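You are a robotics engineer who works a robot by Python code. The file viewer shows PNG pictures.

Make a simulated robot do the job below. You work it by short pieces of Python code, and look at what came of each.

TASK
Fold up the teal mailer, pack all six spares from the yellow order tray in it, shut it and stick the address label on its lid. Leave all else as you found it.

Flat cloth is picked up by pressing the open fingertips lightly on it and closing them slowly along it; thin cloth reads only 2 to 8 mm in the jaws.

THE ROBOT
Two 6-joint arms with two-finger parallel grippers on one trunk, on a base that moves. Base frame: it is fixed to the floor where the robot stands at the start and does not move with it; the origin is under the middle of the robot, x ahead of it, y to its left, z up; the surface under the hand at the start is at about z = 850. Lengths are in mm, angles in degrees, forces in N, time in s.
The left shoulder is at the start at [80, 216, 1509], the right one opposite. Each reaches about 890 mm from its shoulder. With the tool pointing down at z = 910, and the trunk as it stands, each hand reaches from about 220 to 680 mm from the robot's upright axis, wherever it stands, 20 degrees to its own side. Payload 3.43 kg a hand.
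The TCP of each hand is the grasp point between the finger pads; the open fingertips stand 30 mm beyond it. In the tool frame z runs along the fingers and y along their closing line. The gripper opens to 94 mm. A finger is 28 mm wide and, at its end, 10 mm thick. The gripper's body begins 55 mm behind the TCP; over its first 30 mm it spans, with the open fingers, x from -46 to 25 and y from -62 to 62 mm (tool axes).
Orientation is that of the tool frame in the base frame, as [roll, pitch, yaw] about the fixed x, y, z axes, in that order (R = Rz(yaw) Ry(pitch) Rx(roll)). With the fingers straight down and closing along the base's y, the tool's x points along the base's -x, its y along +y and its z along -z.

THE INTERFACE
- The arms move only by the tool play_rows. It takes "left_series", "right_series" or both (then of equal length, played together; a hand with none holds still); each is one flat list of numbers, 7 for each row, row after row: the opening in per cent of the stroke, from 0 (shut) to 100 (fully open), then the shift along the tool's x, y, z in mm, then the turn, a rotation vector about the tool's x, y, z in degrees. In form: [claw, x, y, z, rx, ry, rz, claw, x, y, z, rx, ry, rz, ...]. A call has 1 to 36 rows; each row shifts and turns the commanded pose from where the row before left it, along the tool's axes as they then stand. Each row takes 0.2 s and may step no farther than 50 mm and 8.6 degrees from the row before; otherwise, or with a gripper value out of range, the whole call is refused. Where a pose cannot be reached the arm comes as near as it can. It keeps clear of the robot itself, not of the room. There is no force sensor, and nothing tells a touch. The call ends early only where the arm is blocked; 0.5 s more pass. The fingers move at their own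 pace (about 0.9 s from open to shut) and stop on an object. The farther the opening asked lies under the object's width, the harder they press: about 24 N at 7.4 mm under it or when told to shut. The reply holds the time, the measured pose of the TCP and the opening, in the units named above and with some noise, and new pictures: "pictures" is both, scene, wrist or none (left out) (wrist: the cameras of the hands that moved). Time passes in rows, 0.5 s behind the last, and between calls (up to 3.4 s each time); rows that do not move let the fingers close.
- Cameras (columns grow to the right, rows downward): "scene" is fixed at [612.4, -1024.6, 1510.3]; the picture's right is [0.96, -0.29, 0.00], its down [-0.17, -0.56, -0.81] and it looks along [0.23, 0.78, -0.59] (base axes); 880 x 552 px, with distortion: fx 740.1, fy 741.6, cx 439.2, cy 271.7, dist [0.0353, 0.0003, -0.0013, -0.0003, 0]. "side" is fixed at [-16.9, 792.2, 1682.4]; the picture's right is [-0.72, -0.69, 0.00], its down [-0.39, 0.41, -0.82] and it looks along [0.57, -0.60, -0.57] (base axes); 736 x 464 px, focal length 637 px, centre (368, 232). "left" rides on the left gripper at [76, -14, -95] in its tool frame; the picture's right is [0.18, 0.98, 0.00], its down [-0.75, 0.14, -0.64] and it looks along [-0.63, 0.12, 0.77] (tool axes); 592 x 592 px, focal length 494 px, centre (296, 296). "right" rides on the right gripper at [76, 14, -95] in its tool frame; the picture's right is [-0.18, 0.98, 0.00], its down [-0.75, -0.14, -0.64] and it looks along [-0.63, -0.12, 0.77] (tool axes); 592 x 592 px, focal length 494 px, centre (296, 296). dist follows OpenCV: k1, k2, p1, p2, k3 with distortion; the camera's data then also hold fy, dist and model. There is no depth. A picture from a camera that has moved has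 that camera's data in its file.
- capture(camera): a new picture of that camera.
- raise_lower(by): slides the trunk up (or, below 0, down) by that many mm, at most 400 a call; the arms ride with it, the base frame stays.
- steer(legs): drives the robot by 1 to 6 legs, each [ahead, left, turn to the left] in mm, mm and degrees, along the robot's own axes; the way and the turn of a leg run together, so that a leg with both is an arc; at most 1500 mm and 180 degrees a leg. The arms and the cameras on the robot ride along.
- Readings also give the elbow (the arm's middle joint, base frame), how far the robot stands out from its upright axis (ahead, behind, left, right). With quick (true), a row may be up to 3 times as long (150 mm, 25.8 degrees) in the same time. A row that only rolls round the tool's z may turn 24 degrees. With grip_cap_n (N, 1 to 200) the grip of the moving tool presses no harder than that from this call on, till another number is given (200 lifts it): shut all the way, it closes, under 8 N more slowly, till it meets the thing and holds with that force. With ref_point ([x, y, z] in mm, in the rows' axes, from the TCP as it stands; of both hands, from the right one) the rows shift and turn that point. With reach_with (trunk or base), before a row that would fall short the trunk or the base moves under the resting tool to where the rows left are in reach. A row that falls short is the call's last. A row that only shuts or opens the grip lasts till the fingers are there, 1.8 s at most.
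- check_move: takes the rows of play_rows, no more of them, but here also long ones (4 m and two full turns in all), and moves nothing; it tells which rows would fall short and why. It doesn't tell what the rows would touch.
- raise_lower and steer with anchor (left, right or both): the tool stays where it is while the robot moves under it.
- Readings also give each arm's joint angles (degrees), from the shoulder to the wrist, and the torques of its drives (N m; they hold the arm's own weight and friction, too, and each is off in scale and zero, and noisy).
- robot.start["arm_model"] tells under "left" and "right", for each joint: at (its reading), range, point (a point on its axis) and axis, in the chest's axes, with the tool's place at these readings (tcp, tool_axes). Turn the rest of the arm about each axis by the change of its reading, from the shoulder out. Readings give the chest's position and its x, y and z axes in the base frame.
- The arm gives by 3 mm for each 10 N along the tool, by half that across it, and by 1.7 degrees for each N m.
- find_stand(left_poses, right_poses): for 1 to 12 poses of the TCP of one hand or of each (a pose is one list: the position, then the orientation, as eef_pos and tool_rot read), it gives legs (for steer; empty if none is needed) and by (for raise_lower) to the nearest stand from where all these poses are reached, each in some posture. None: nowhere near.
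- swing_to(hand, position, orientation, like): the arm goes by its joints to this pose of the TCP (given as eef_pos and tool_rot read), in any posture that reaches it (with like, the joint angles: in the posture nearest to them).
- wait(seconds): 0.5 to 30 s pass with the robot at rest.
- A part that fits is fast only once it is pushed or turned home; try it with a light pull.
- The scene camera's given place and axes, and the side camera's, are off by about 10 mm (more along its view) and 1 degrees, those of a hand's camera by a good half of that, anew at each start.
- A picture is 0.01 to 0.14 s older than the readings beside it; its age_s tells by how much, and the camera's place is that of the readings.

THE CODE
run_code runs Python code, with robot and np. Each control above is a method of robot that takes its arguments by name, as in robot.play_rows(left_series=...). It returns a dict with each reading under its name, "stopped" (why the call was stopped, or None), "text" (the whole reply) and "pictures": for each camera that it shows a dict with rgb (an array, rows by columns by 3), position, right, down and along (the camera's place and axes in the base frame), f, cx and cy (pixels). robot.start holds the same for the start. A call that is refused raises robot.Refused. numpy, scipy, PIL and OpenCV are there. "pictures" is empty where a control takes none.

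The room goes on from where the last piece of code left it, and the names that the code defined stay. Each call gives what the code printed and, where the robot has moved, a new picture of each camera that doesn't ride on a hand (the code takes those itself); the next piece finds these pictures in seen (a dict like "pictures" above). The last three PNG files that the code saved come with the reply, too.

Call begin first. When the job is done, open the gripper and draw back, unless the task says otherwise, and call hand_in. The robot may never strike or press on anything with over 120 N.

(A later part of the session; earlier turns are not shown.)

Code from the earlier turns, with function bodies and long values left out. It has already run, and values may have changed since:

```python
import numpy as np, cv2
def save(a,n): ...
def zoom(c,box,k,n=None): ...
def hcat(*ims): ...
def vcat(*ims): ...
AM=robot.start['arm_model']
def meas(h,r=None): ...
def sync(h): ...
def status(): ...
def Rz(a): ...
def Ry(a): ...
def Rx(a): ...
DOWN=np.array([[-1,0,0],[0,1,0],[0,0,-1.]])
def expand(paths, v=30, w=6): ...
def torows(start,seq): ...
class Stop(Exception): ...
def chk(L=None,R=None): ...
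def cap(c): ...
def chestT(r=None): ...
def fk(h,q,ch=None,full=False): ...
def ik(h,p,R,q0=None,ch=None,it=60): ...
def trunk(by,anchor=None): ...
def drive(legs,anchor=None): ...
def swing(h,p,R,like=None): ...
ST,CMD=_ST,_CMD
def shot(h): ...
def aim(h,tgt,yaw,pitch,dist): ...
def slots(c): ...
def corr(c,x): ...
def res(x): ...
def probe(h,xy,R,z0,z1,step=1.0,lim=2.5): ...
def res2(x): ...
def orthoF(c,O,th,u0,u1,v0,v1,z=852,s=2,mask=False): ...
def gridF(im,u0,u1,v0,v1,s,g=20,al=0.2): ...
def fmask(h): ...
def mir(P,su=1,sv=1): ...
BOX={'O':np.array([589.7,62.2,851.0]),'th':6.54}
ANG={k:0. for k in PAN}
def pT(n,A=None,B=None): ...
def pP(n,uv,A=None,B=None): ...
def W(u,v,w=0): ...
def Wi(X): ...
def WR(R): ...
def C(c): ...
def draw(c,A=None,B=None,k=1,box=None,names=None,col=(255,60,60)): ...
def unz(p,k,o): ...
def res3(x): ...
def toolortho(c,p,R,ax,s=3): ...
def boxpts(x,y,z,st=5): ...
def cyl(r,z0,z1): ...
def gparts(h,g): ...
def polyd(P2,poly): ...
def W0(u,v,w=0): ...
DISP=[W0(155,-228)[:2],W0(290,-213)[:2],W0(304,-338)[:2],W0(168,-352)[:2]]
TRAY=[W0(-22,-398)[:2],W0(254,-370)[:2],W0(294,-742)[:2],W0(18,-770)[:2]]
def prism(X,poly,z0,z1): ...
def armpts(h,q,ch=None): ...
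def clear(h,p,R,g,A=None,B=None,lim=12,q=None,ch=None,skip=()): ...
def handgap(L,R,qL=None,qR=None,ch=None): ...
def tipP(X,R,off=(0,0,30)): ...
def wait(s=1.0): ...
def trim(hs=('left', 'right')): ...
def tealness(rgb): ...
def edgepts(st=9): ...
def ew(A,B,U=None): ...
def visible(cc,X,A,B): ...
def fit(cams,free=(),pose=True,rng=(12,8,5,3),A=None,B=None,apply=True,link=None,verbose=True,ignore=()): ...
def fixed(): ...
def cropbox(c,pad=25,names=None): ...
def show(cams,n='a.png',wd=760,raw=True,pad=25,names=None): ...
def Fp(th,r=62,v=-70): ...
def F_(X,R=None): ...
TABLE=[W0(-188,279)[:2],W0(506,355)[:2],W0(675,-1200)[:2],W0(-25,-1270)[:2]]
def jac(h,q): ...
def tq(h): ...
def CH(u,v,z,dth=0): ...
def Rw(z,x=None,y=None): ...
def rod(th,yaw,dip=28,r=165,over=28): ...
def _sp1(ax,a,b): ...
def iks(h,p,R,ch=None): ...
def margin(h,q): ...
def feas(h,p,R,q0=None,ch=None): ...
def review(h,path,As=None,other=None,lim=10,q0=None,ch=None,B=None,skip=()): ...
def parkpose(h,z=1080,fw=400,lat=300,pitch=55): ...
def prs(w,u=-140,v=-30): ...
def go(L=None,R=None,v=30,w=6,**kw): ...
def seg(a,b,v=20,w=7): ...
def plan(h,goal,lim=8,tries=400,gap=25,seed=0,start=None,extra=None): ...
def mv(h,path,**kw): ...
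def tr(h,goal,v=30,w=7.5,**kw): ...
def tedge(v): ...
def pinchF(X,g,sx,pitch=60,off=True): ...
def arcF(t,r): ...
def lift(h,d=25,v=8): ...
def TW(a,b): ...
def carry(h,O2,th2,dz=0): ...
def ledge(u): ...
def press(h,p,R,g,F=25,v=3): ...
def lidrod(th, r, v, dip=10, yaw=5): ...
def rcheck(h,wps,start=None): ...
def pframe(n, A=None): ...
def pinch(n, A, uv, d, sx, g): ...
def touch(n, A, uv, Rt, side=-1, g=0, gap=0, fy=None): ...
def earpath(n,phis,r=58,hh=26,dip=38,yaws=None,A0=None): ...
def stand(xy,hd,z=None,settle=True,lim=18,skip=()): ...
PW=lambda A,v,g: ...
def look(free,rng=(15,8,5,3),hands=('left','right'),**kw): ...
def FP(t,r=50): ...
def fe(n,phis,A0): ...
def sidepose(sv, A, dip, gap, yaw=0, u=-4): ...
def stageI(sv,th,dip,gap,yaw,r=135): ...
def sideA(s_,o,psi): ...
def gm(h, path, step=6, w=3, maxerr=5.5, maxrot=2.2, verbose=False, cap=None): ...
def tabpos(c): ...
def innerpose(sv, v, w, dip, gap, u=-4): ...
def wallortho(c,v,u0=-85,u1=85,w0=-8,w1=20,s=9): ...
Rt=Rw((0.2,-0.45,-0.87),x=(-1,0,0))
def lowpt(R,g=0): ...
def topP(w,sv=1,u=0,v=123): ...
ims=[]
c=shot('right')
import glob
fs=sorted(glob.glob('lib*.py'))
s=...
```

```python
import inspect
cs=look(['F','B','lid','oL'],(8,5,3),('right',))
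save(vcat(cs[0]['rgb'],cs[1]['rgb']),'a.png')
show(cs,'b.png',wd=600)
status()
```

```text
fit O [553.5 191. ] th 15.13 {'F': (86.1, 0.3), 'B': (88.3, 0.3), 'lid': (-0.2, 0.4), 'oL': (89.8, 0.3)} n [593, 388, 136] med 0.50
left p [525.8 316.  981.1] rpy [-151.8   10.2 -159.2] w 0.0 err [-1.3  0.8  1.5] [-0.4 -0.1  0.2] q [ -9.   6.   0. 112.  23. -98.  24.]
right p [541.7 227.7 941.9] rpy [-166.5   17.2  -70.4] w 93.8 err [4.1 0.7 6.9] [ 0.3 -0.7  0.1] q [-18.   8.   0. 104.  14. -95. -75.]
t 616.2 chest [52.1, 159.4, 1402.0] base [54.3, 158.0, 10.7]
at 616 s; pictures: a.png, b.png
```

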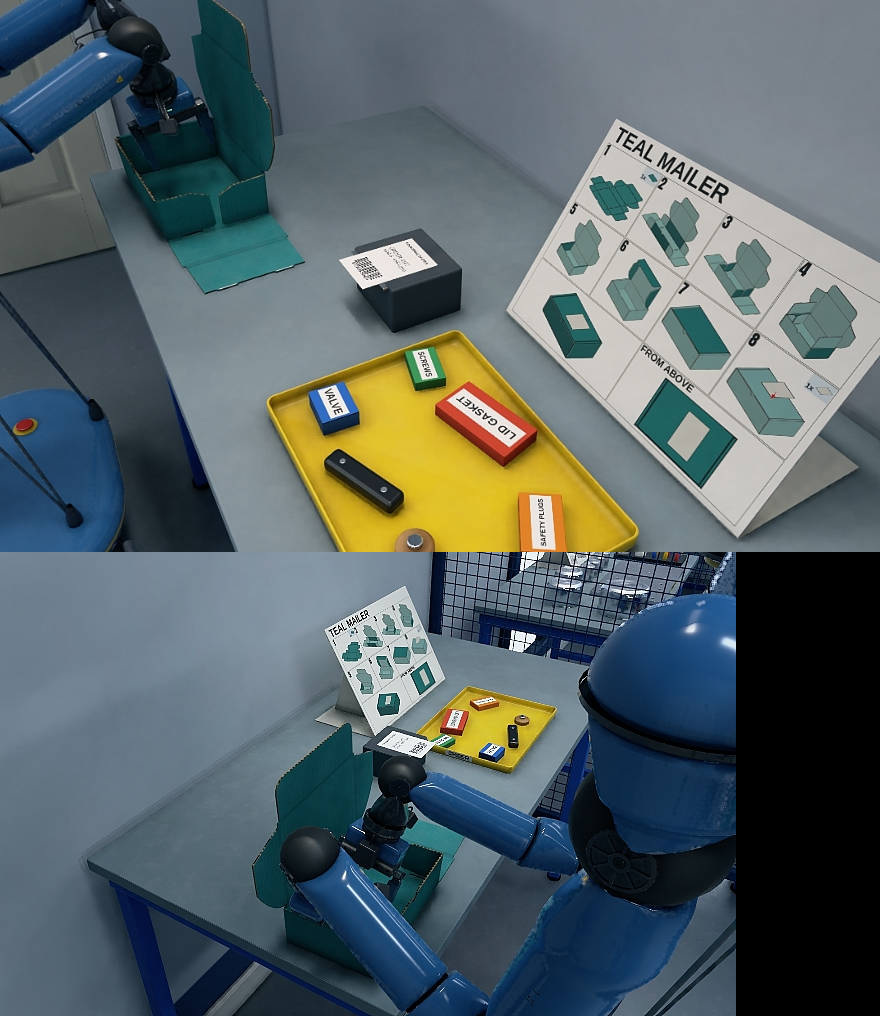

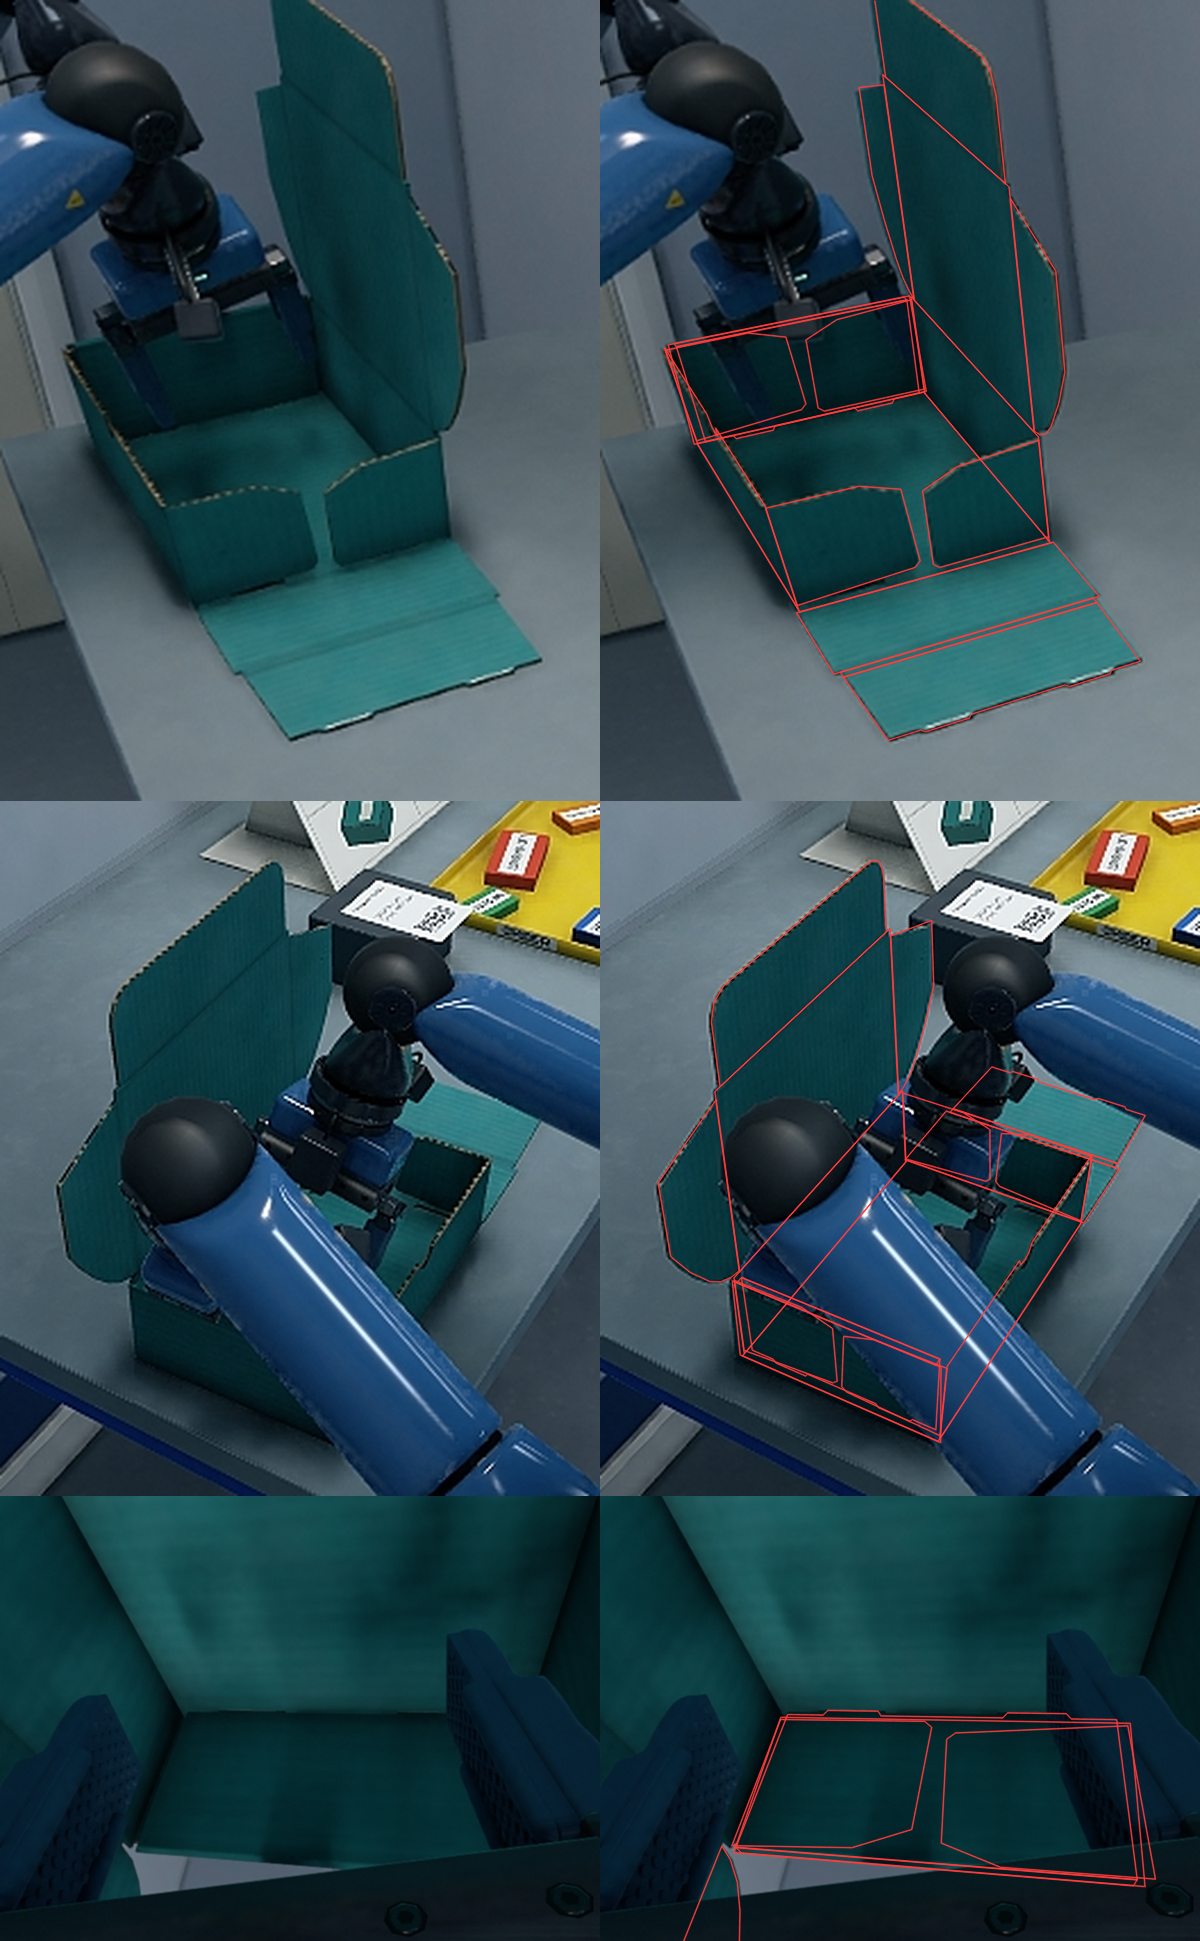

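```python
print(Wi(np.c_[np.array(TABLE),[850]*4]),Wi(np.c_[np.array(DISP),[850]*4]),Wi(np.c_[np.array(TRAY),[850]*4]))
print(AM['left']['range'],AM['right']['range'])
print([k for k in ST['r'].keys()])
```

```text
[[ -142.8   170.2     0. ]
 [  554.7   141.7     0. ]
 [  489.6 -1421.1     0. ]
 [ -213.  -1385.8     0. ]] [[ 120.6 -382.3    0. ]
 [ 256.3 -387.7    0. ]
 [ 251.5 -513.4    0. ]
 [ 114.9 -506.9    0. ]] [[ -79.8 -524.     0. ]
 [ 197.3 -537.5    0. ]
 [ 181.3 -911.3    0. ]
 [ -95.8 -897.8    0. ]]
[[-107.0, 107.0], [-66.0, 124.0], [0.0, 0.0], [2.0, 147.0], [-164.0, 164.0], [-115.0, 115.0], [-172.0, 172.0]] [[-107.0, 107.0], [-66.0, 124.0], [0.0, 0.0], [2.0, 147.0], [-164.0, 164.0], [-115.0, 115.0], [-172.0, 172.0]]
['stopped', 'text', 't', 'left_eef_pos', 'left_tool_rot', 'left_grip_width', 'left_joint angles', 'left_joint torques', 'left_elbow', 'right_eef_pos', 'right_tool_rot', 'right_grip_width', 'right_joint angles', 'right_joint torques', 'right_elbow', "left joints allow a turn about the tool's z of", 'trunk travel left (down, up)', 'robot x, y, heading', 'stands out', 'chest position', 'chest axes', 'pictures']
at 616 s; pictures: none, as the robot has not moved
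```

```python
sync('right'); sync('left')
go(L=[(CMD['left'][0]+[0,0,25],None)],v=10)
tr('left',(W(-150,200,150),WR(Ry(-25)@DOWN),60))
go(R=[(W(-10,20,125),None)],v=15)
tr('right',(W(-150,-100,150),WR(Ry(-25)@DOWN),100))
stand(W(-485,-105),BOX['th']+5,1400)
cs=look(['F','B','eFR','eBR','oR'],hands=('left','right'),rng=(6,4,3))
show(cs,wd=560)
status()
```

```text
trim left [-0.1  0.  -0.6] [-0.  0. -0.] sd [0.7 0.7 0.8]
trim right [-0.  -0.8 -0. ] [ 0. -0. -0.] sd [1.2 0.8 0.8]
stand [108.4, -32.6, 20.2] [111.0, -35.4, 1401.0]
fit O [553.1 192.8] th 15.65 {'F': (84.5, 0.2), 'B': (88.6, 0.1), 'eFR': (84.9, 0.5), 'eBR': (87.3, 0.9), 'oR': (-1.1, 0.2)} n [535, 621, 226, 63] med 0.51
left p [380.8 198.1 997.8] rpy [ 179.8   24.8 -155.9] w 56.5 err [ 0.  -0.7 -1.4] [-0.   0.1 -0.1] q [ -30.  -21.    0.  143.  -14. -100.   29.]
right p [506.8 -77.2 999.8] rpy [ 179.9   24.7 -155.3] w 93.8 err [ 1.  -1.2 -1.4] [-0.  0.  0.] q [-10. -21.   0. 143.  -2. -97.   5.]
t 630.7 chest [111.0, -35.4, 1401.0] base [108.4, -32.6, 20.2]
at 631 s; pictures: scene, side
```

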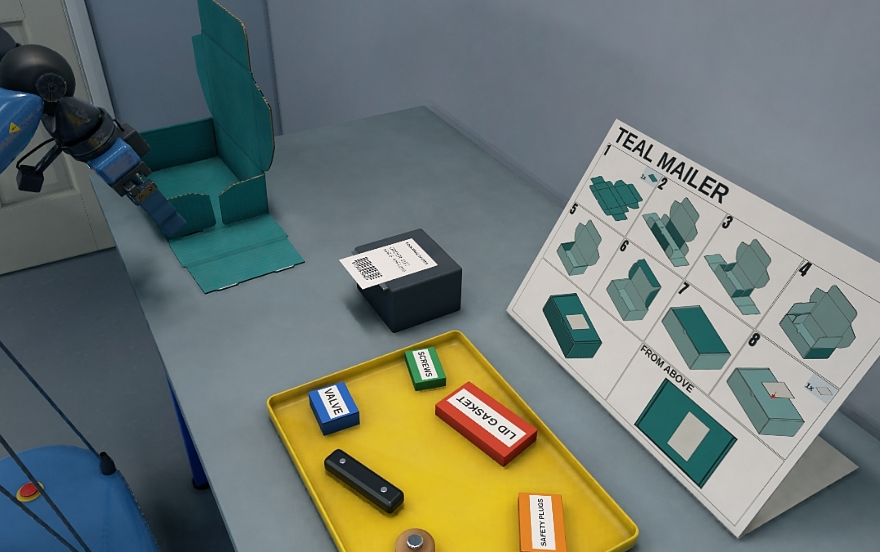

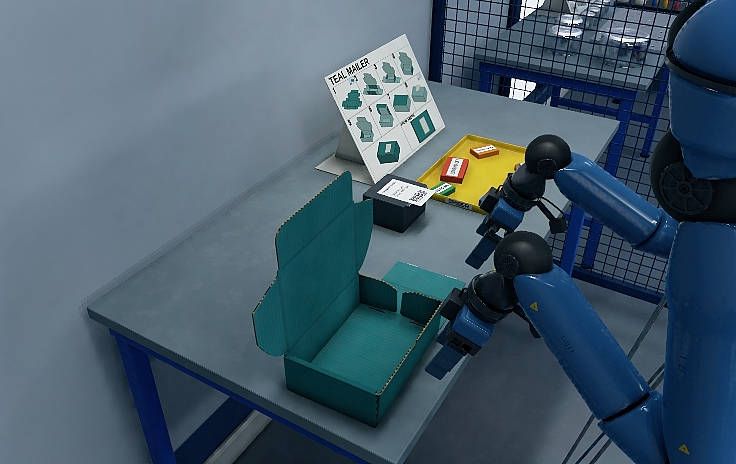

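```python
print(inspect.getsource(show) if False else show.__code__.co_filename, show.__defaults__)
show(cs,'c.png',wd=480)
ANG.update(oR=0)
P1R=[(22,25,0,25,135),(32,22,0,24,135),(45,17,10,20,135),(55,15,45,15,135),(62,15,60,12,135),(75,15,60,5,135),(88,15,60,0,135)]
P2R=[((138,66),15,60),((130,64),18,60),((130,63),32,60),((130,62),46,56),((130,61),60,56),((130,60),75,52),((130.5,52),80,38),((130.5,40),80,38),((130.5,30),81,33),((130.5,22),82,28)]
pathR=[stageI(-1,*a) for a in P1R]+[sidepose(-1,*a) for a in P2R]
AsR=[sideA('R',a[0],0) for a in P1R]+[sideA('R',90,p) for p in (9,22,39,57,75,95,125,135,145,155)]
holdL=(W(12,48,32.5),WR(DOWN),100)
review('right',pathR,AsR,other=holdL,lim=14); review('left',[holdL],[sideA('R',90,90)],other=pathR[-1],lim=20)
RpL=WR(Ry(-10)@DOWN); pinL=(tipP(W(20,124.5,54),RpL),RpL,35)
review('left',[pinL],lim=15)
```

```text
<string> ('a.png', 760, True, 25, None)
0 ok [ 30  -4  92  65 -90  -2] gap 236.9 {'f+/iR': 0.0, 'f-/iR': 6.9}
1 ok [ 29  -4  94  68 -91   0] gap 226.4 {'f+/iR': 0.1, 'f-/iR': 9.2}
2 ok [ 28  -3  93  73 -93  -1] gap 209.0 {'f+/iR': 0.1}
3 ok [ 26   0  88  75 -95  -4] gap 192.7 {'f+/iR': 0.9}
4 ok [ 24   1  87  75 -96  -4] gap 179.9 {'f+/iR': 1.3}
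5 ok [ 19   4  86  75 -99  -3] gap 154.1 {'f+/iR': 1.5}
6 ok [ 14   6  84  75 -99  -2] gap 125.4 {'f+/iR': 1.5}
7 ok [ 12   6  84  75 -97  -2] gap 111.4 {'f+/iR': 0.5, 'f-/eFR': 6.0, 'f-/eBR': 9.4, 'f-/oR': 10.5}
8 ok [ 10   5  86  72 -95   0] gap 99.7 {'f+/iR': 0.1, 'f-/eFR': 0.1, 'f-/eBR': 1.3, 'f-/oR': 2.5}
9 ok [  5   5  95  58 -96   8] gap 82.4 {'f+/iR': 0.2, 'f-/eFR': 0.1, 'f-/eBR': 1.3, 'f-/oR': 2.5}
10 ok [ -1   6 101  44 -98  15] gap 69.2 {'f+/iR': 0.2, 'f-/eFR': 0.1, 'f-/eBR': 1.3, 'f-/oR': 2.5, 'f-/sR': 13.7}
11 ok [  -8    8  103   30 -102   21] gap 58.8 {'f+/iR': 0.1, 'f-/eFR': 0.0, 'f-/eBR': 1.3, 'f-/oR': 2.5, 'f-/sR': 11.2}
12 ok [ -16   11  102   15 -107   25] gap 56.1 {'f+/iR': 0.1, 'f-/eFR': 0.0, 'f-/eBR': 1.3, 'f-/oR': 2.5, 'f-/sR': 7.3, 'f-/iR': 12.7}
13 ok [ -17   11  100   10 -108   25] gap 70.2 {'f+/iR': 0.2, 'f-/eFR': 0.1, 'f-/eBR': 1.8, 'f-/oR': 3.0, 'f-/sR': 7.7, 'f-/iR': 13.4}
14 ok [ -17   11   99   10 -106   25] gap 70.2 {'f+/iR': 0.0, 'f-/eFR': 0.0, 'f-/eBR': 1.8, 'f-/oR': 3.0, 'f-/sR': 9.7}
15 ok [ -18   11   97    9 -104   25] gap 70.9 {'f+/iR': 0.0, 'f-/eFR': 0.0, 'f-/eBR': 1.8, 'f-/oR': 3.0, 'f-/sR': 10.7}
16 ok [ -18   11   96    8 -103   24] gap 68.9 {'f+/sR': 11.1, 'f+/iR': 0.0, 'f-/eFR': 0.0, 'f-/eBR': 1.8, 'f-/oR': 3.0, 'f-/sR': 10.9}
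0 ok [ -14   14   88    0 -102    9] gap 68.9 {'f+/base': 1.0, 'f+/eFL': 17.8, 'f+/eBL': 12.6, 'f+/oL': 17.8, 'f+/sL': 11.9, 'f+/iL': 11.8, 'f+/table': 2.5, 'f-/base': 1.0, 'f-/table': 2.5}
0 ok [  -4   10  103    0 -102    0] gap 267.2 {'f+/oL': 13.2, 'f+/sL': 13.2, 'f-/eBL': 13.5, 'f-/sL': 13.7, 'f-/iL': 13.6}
at 631 s; pictures: c.png
```

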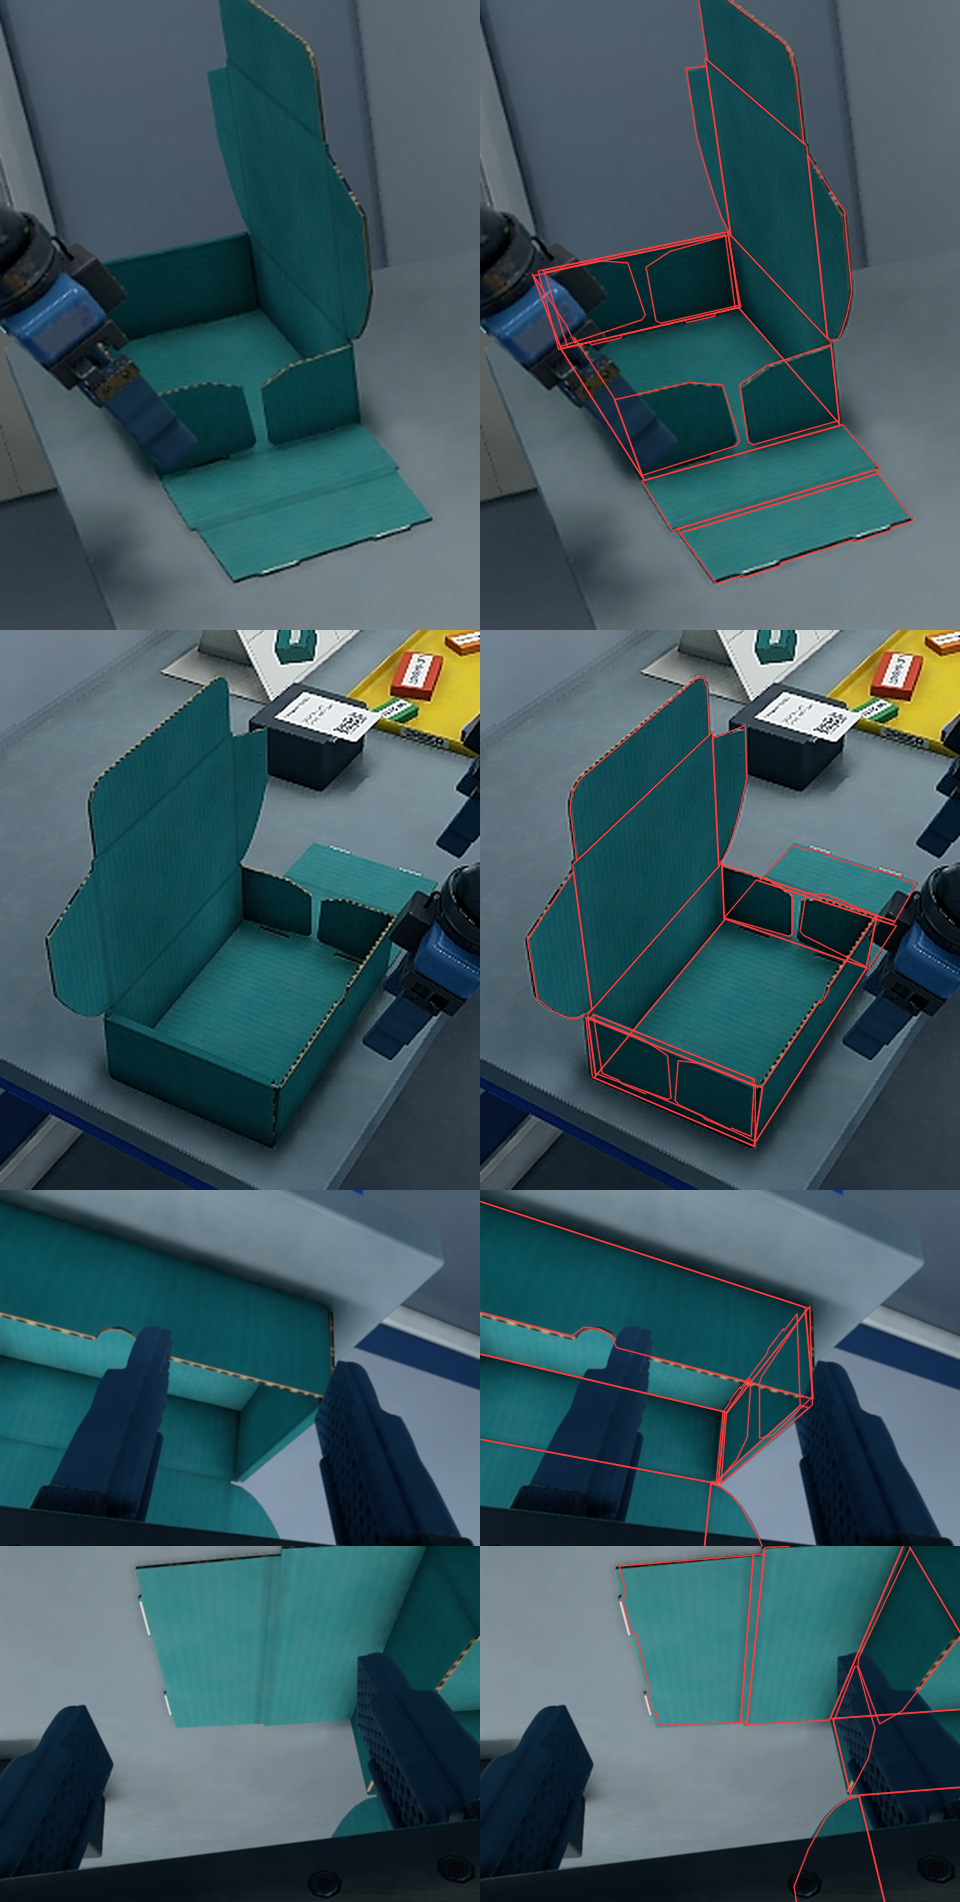

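```python
ANG.update(eFR=87)
p0=pathR[0]; pre=(p0[0]+WR(np.array([-10,-62,4])),p0[1],0)
tr('right',pre)
up=(pinL[0]-RpL[:,2]*50,RpL,35)
tr('left',up); go(L=[(None,None)])
c=shot('left')
ok=gm('left',[pinL],step=17,verbose=True)
c2=shot('left')
save(hcat(draw(c,box=(0,0,592,440)),c2['rgb'][:440]),'a.png')
```

```text
0 [  9.5 124.5 115.7] e [ 0.5  0.  -0.7] 0.1 w 32.7
1 [ 12.8 123.2 100.1] e [ 0.9 -1.3  0.1] 0.2 w 32.7
2 [ 14.9 122.8  83. ] e [ 0.1 -1.7 -0.5] 0.1 w 32.7
at 638 s; pictures: scene, side, a.png
```

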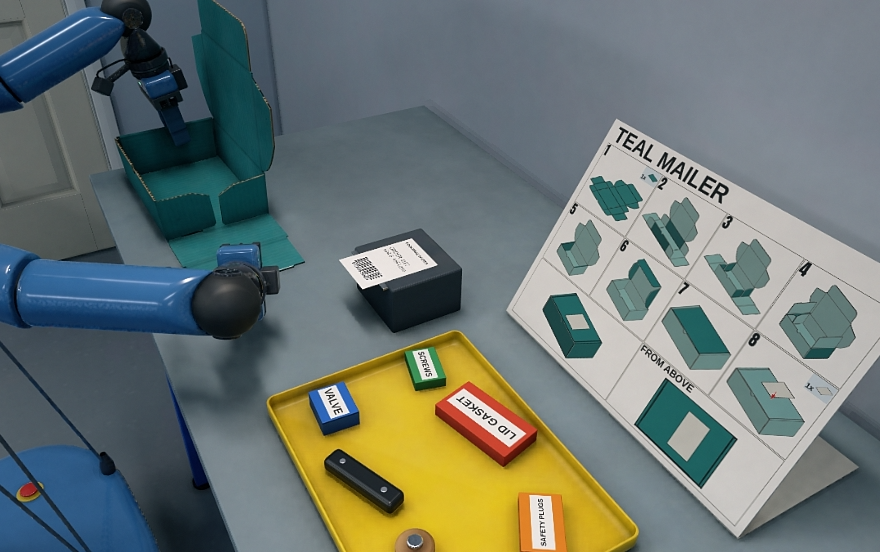

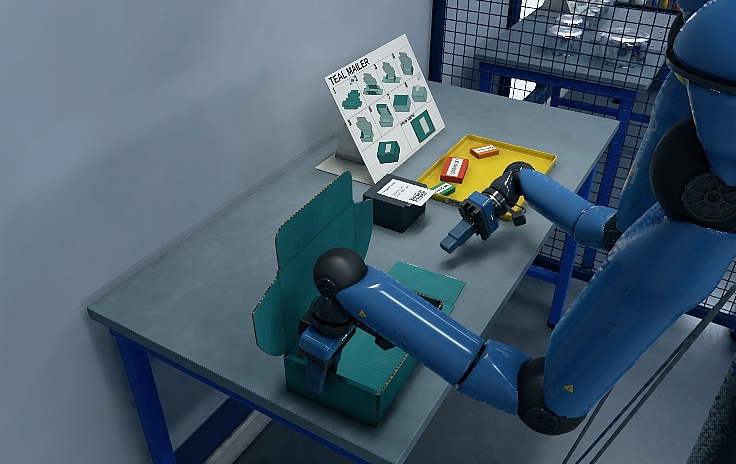

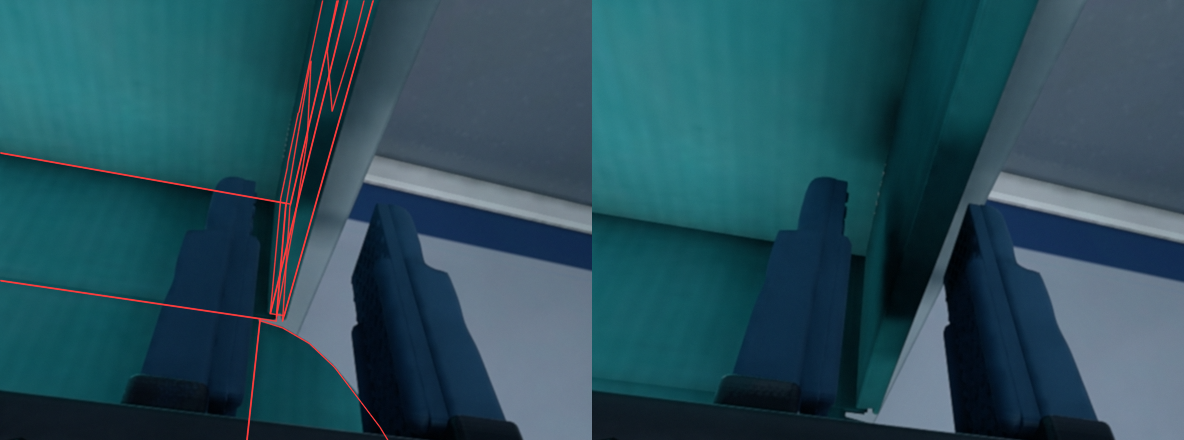

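```python
go(L=[(None,None,0)]*3,cap=20); print(ST['r']['left_grip_width'])
PL0=list(CMD['left'])
def rollp(P,a,v=129.,w=0.,dz=0):
    D=WR(Rx(-a))@Rz(BOX['th']).T; o=W(0,v,w)
    return (o+D@(P[0]-o)+[0,0,dz],D@P[1],P[2])
go(L=[rollp(PL0,a,dz=0.5) for a in (3,6,9,12,15)],v=5,w=2,quiet=False)
sa,sb=fixed()
def Broll(a):
    D=WR(Rx(-a))@Rz(BOX['th']).T; o=W(0,129,0); return {'O':o+D@(BOX['O']-o),'th':BOX['th'],'R':D@Rz(BOX['th'])}
c=shot('right')
save(hcat(draw(sa,B=Broll(15),k=2.4,box=(90,0,350,330)),draw(c,B=Broll(15))),'a.png')
```

```text
11.9
left p [526.8 337.3 934.1] rpy [-165.     9.9 -161.8] w 9.1 err [-1.1 -0.4  1.7] [ 0.3 -0.2 -0. ] q [   6.   10.    0.  100.   17. -102.   -5.]
right p [ 622.2 -145.6  908.7] rpy [114.8   0.  170.5] w 0.0 err [0.6 0.6 0.4] [ 0.2 -0.  -0.1] q [ 40.  -0.   0.  89.  65. -99.  -6.]
t 642.4 chest [110.8, -36.3, 1401.8] base [108.3, -32.6, 20.2]
at 642 s; pictures: scene, side, a.png
```

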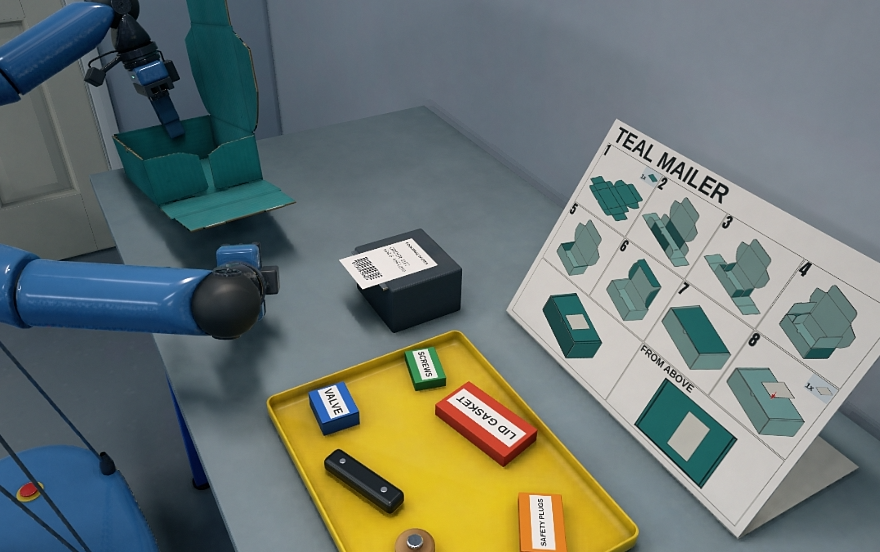

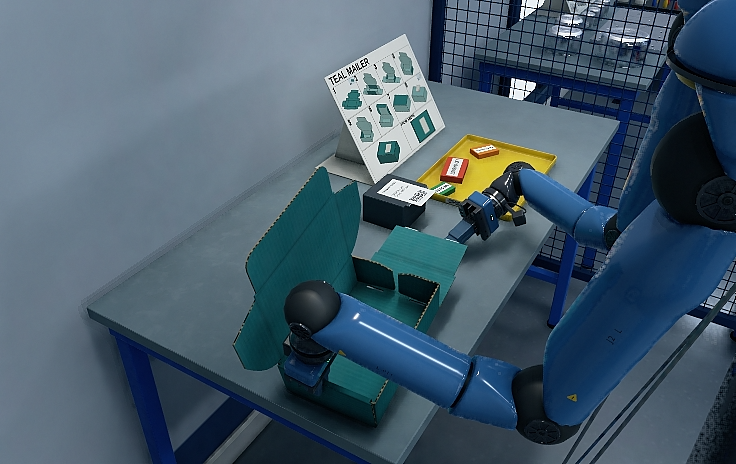

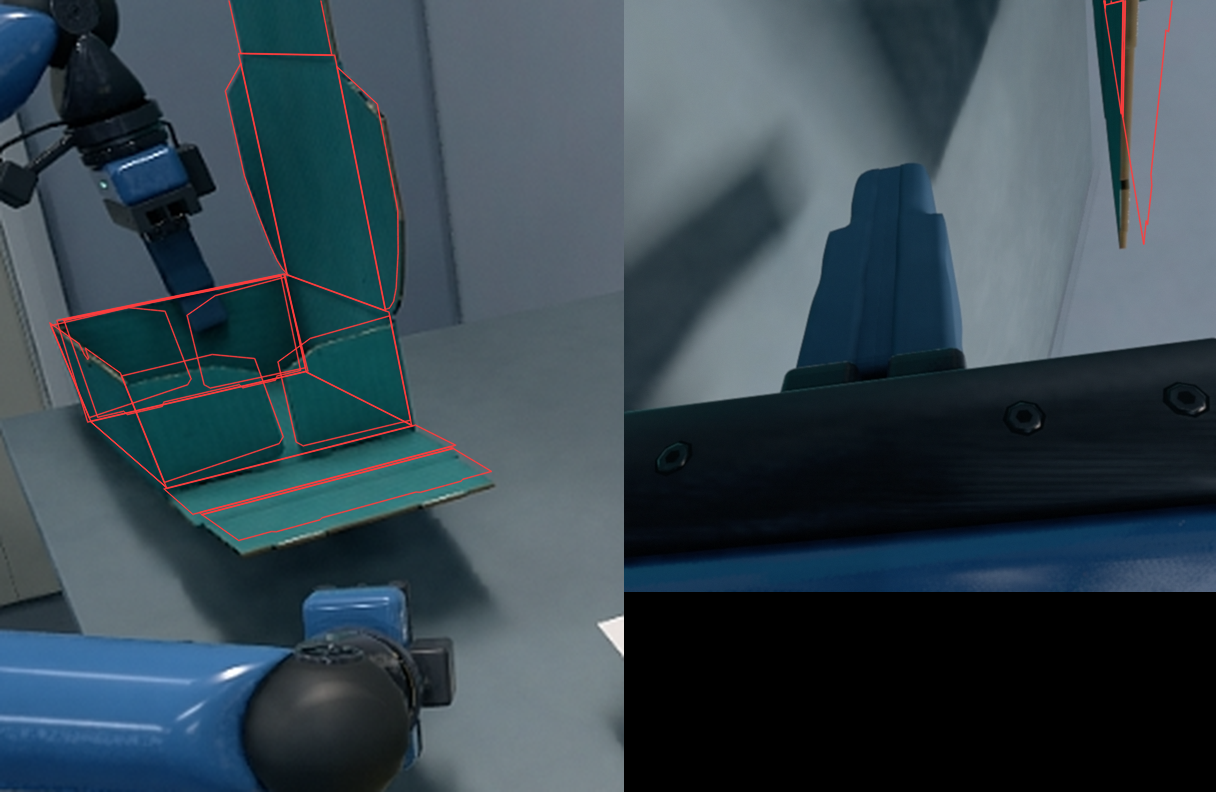

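```python
go(R=[pathR[0]],v=12)
go(L=[rollp(PL0,a) for a in (13,11,9,8)],v=4,w=2,quiet=False)
go(L=[(None,None,40)]*4,cap=200)
p=rollp((PL0[0]+[0,0,50],PL0[1],40),8); go(L=[p],v=12)
go(L=[(W(12,48,125),WR(Ry(-5)@DOWN),100)],v=20); go(L=[(None,None)]*2)
sa,sb=fixed(); c=shot('left'); 
save(hcat(draw(sa,B=Broll(8.5),k=2.0,box=(90,0,350,330)),draw(c,B=Broll(8.5))),'a.png')
```

```text
left p [531.  328.9 935.7] rpy [-171.7   10.  -162.9] w 9.1 err [0.4 1.  2.3] [-0.1 -0.1  0. ] q [   2.   10.    0.  102.    9. -102.   -3.]
right p [614.8 -82.7 905.6] rpy [114.8   0.  170.5] w 0.0 err [0.3 1.1 1.3] [ 0.2 -0.  -0.1] q [ 30.  -4.   0.  92.  65. -90.  -2.]
t 645.1 chest [110.9, -36.5, 1401.8] base [108.3, -32.6, 20.3]
at 650 s; pictures: scene, side, a.png
```

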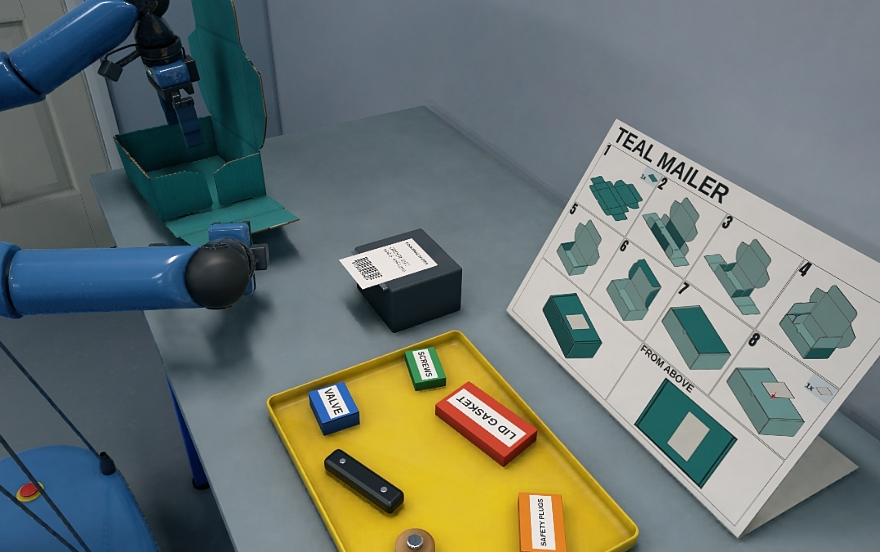

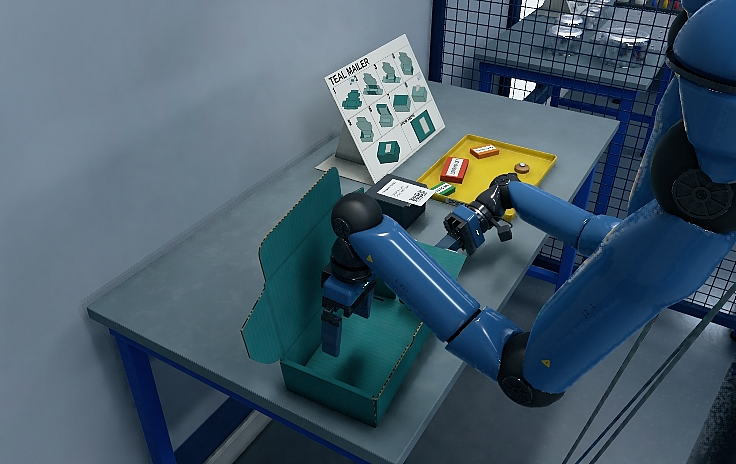

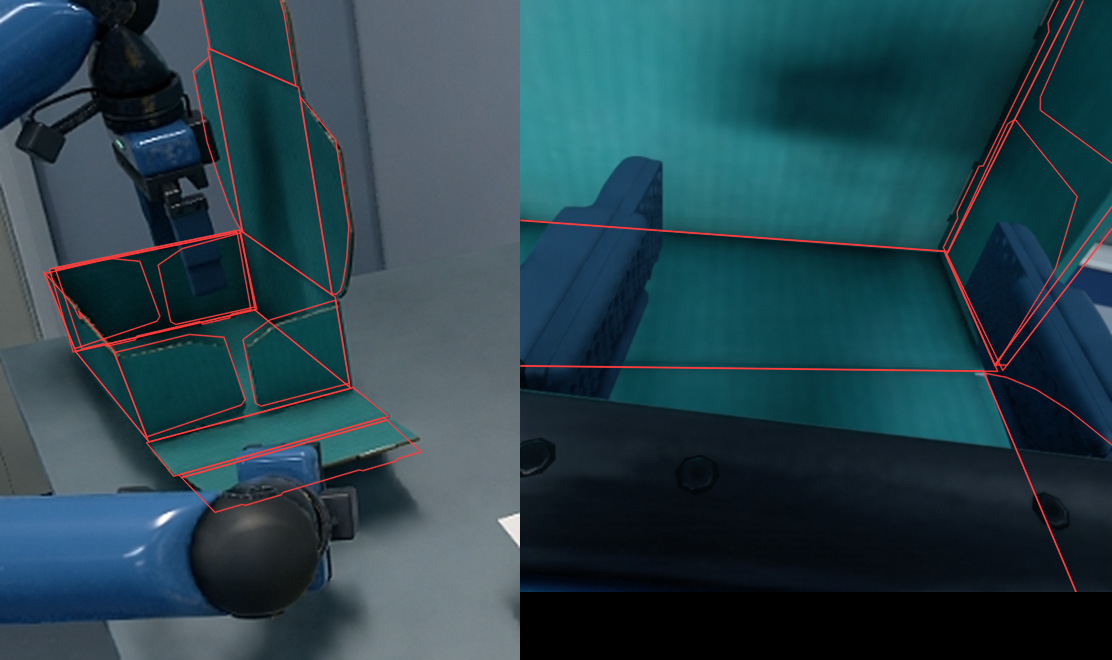

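```python
def gam(im,g=0.6): return np.clip(255*(im/255.)**g,0,255).astype(np.uint8)
a=gam(zoom(c,(400,0,592,280),4))
go(L=[(W(12,48,70),WR(DOWN),100)],v=12); go(L=[(W(12,48,36),WR(DOWN),100)],v=4); go(L=[(W(12,48,32.5),None),(W(12,48,32.5-10.8),None)],v=3,quiet=False)
c2=shot('left'); b=gam(zoom(c2,(400,0,592,280),4))
save(hcat(a,b),'a.png')
```

```text
left p [551.2 242.3 882.9] rpy [ 179.9    0.4 -164.2] w 93.8 err [-0.5  0.  11.2] [ 0.2 -0.4  0.2] q [ -14.   14.    0.   87.    0. -101.   10.]
right p [612.7 -83.4 905.3] rpy [114.8   0.1 170.5] w 0.0 err [-1.8  0.4  1. ] [ 0.2 -0.1 -0.1] q [ 30.  -4.   0.  92.  65. -89.  -2.]
t 655.3 chest [106.7, -37.1, 1401.1] base [108.3, -32.6, 20.3]
at 655 s; pictures: scene, side, a.png
```

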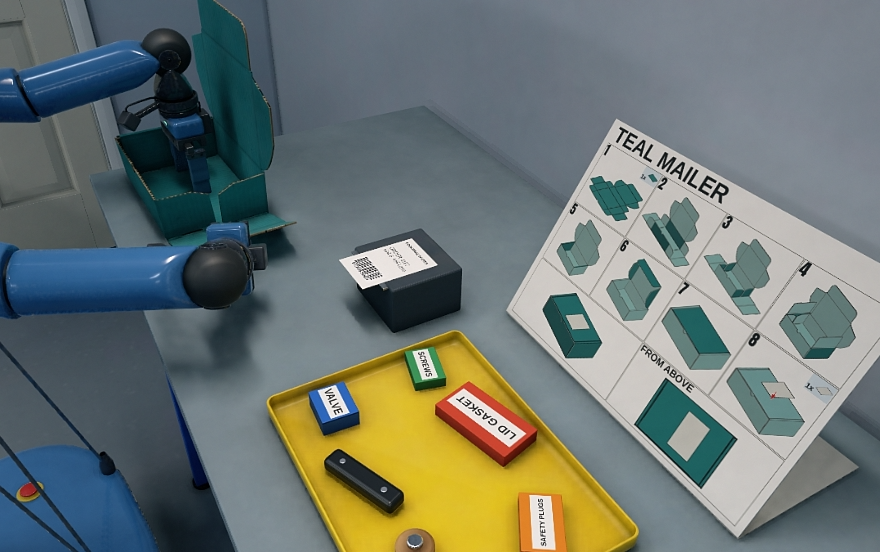

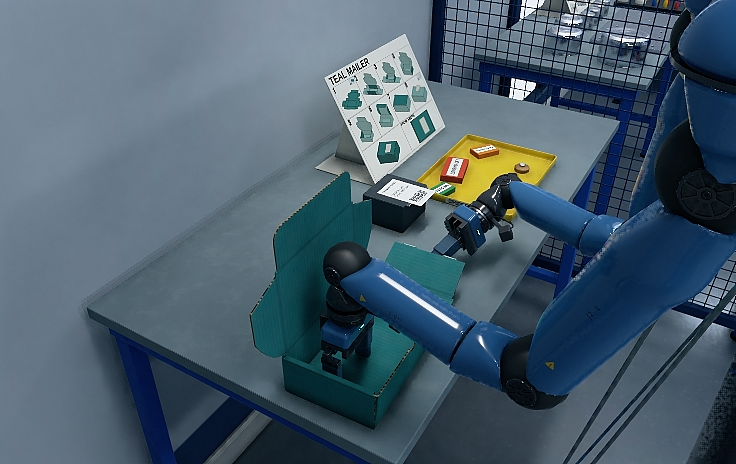

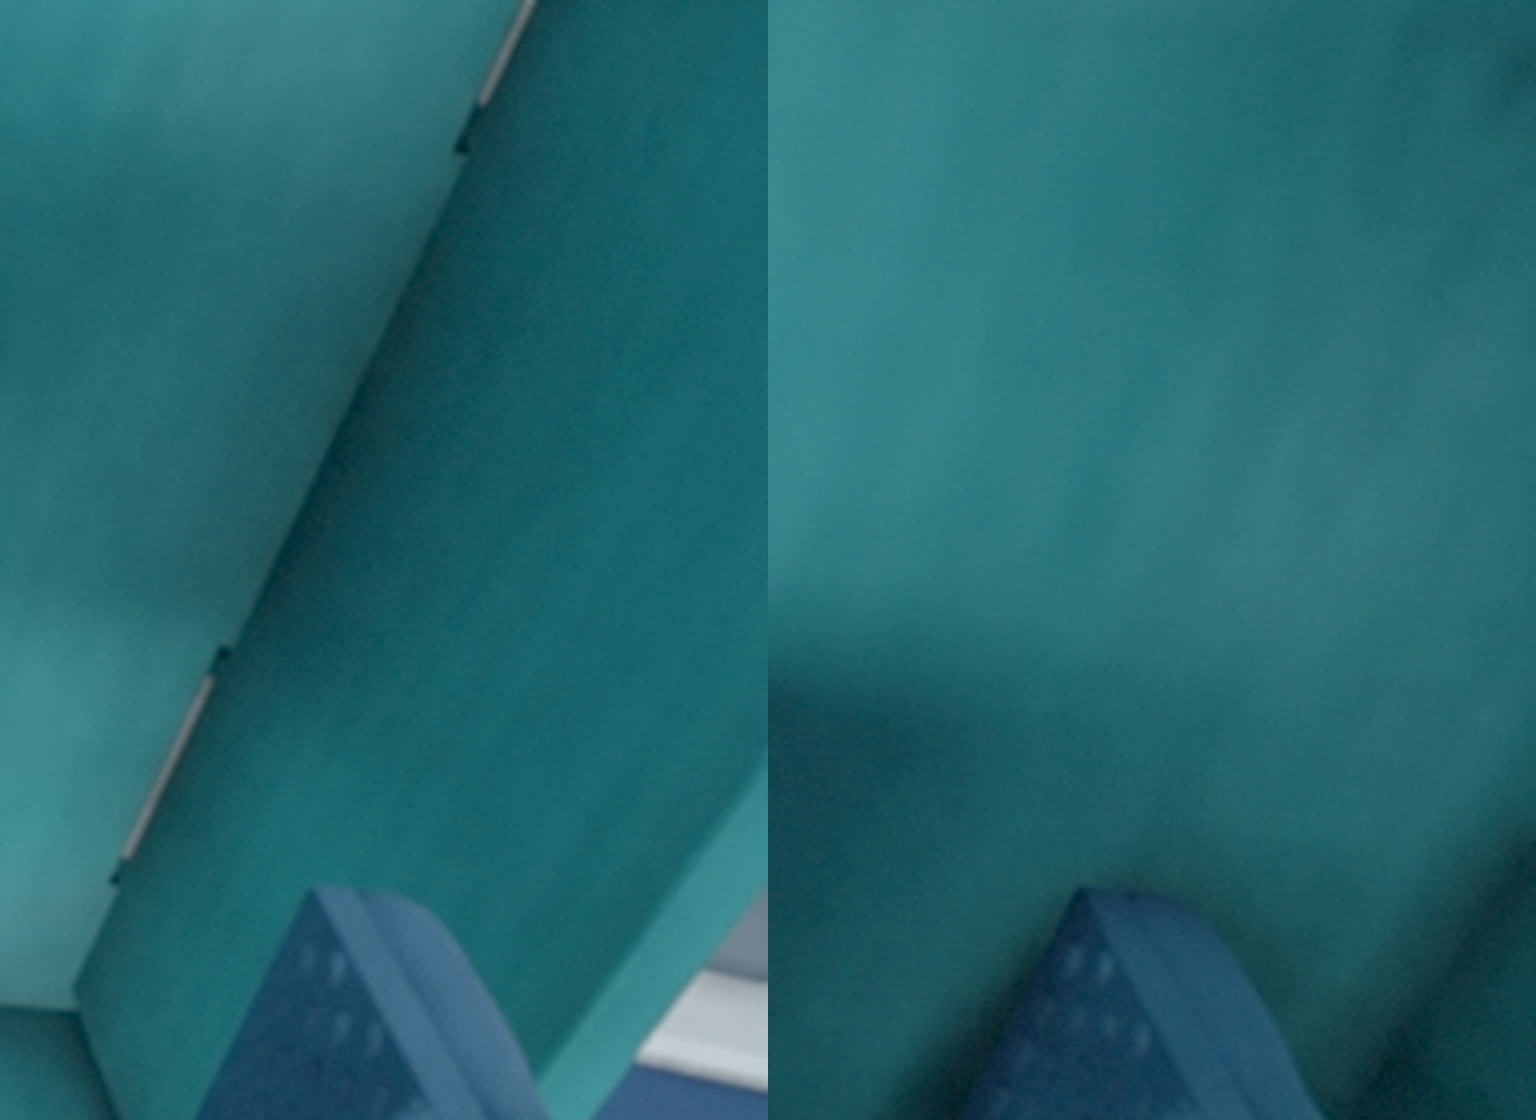

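```python
ANG.update(oR=20,sR=3,iR=3)
cs=look(['oR','sR+iR','F','B'],hands=(),rng=(8,5,3))
pathR=[stageI(-1,*a) for a in P1R]+[sidepose(-1,*a) for a in P2R]
print(rcheck('right',pathR[1:9]))
go(R=pathR[1:5],v=7,w=3,quiet=False)
ANG.update(oR=55,sR=6,iR=6)
cs=look(['oR','sR+iR','F','B'],hands=('right',)); show(cs,wd=480)
```

```text
fit O [552.7 196.1] th 15.48 {'oR': (13.3, 0.4), 'sR+iR': (11.3, 1.0), 'F': (85.9, 0.3), 'B': (88.4, 0.1)} n [529, 455] med 0.47
None
left p [551.3 242.3 882.9] rpy [ 179.9    0.4 -164.2] w 93.8 err [-0.4  0.  11.2] [ 0.2 -0.4  0.2] q [ -14.   14.    0.   87.    0. -101.   10.]
right p [604.  -31.8 941.3] rpy [ 104.6    0.4 -176.7] w 59.6 err [-2.9 -0.8  2.2] [ 0.4 -0.4 -0.2] q [ 23.   1.   0.  87.  75. -96.  -4.]
t 658.1 chest [106.9, -37.3, 1401.0] base [108.4, -32.6, 20.2]
fit O [552.2 196.6] th 15.37 {'oR': (55.5, 0.3), 'sR+iR': (7.0, 0.4), 'F': (86.1, 0.4), 'B': (88.3, 0.1)} n [427, 482, 17] med 0.46
at 658 s; pictures: scene, side, a.png
```

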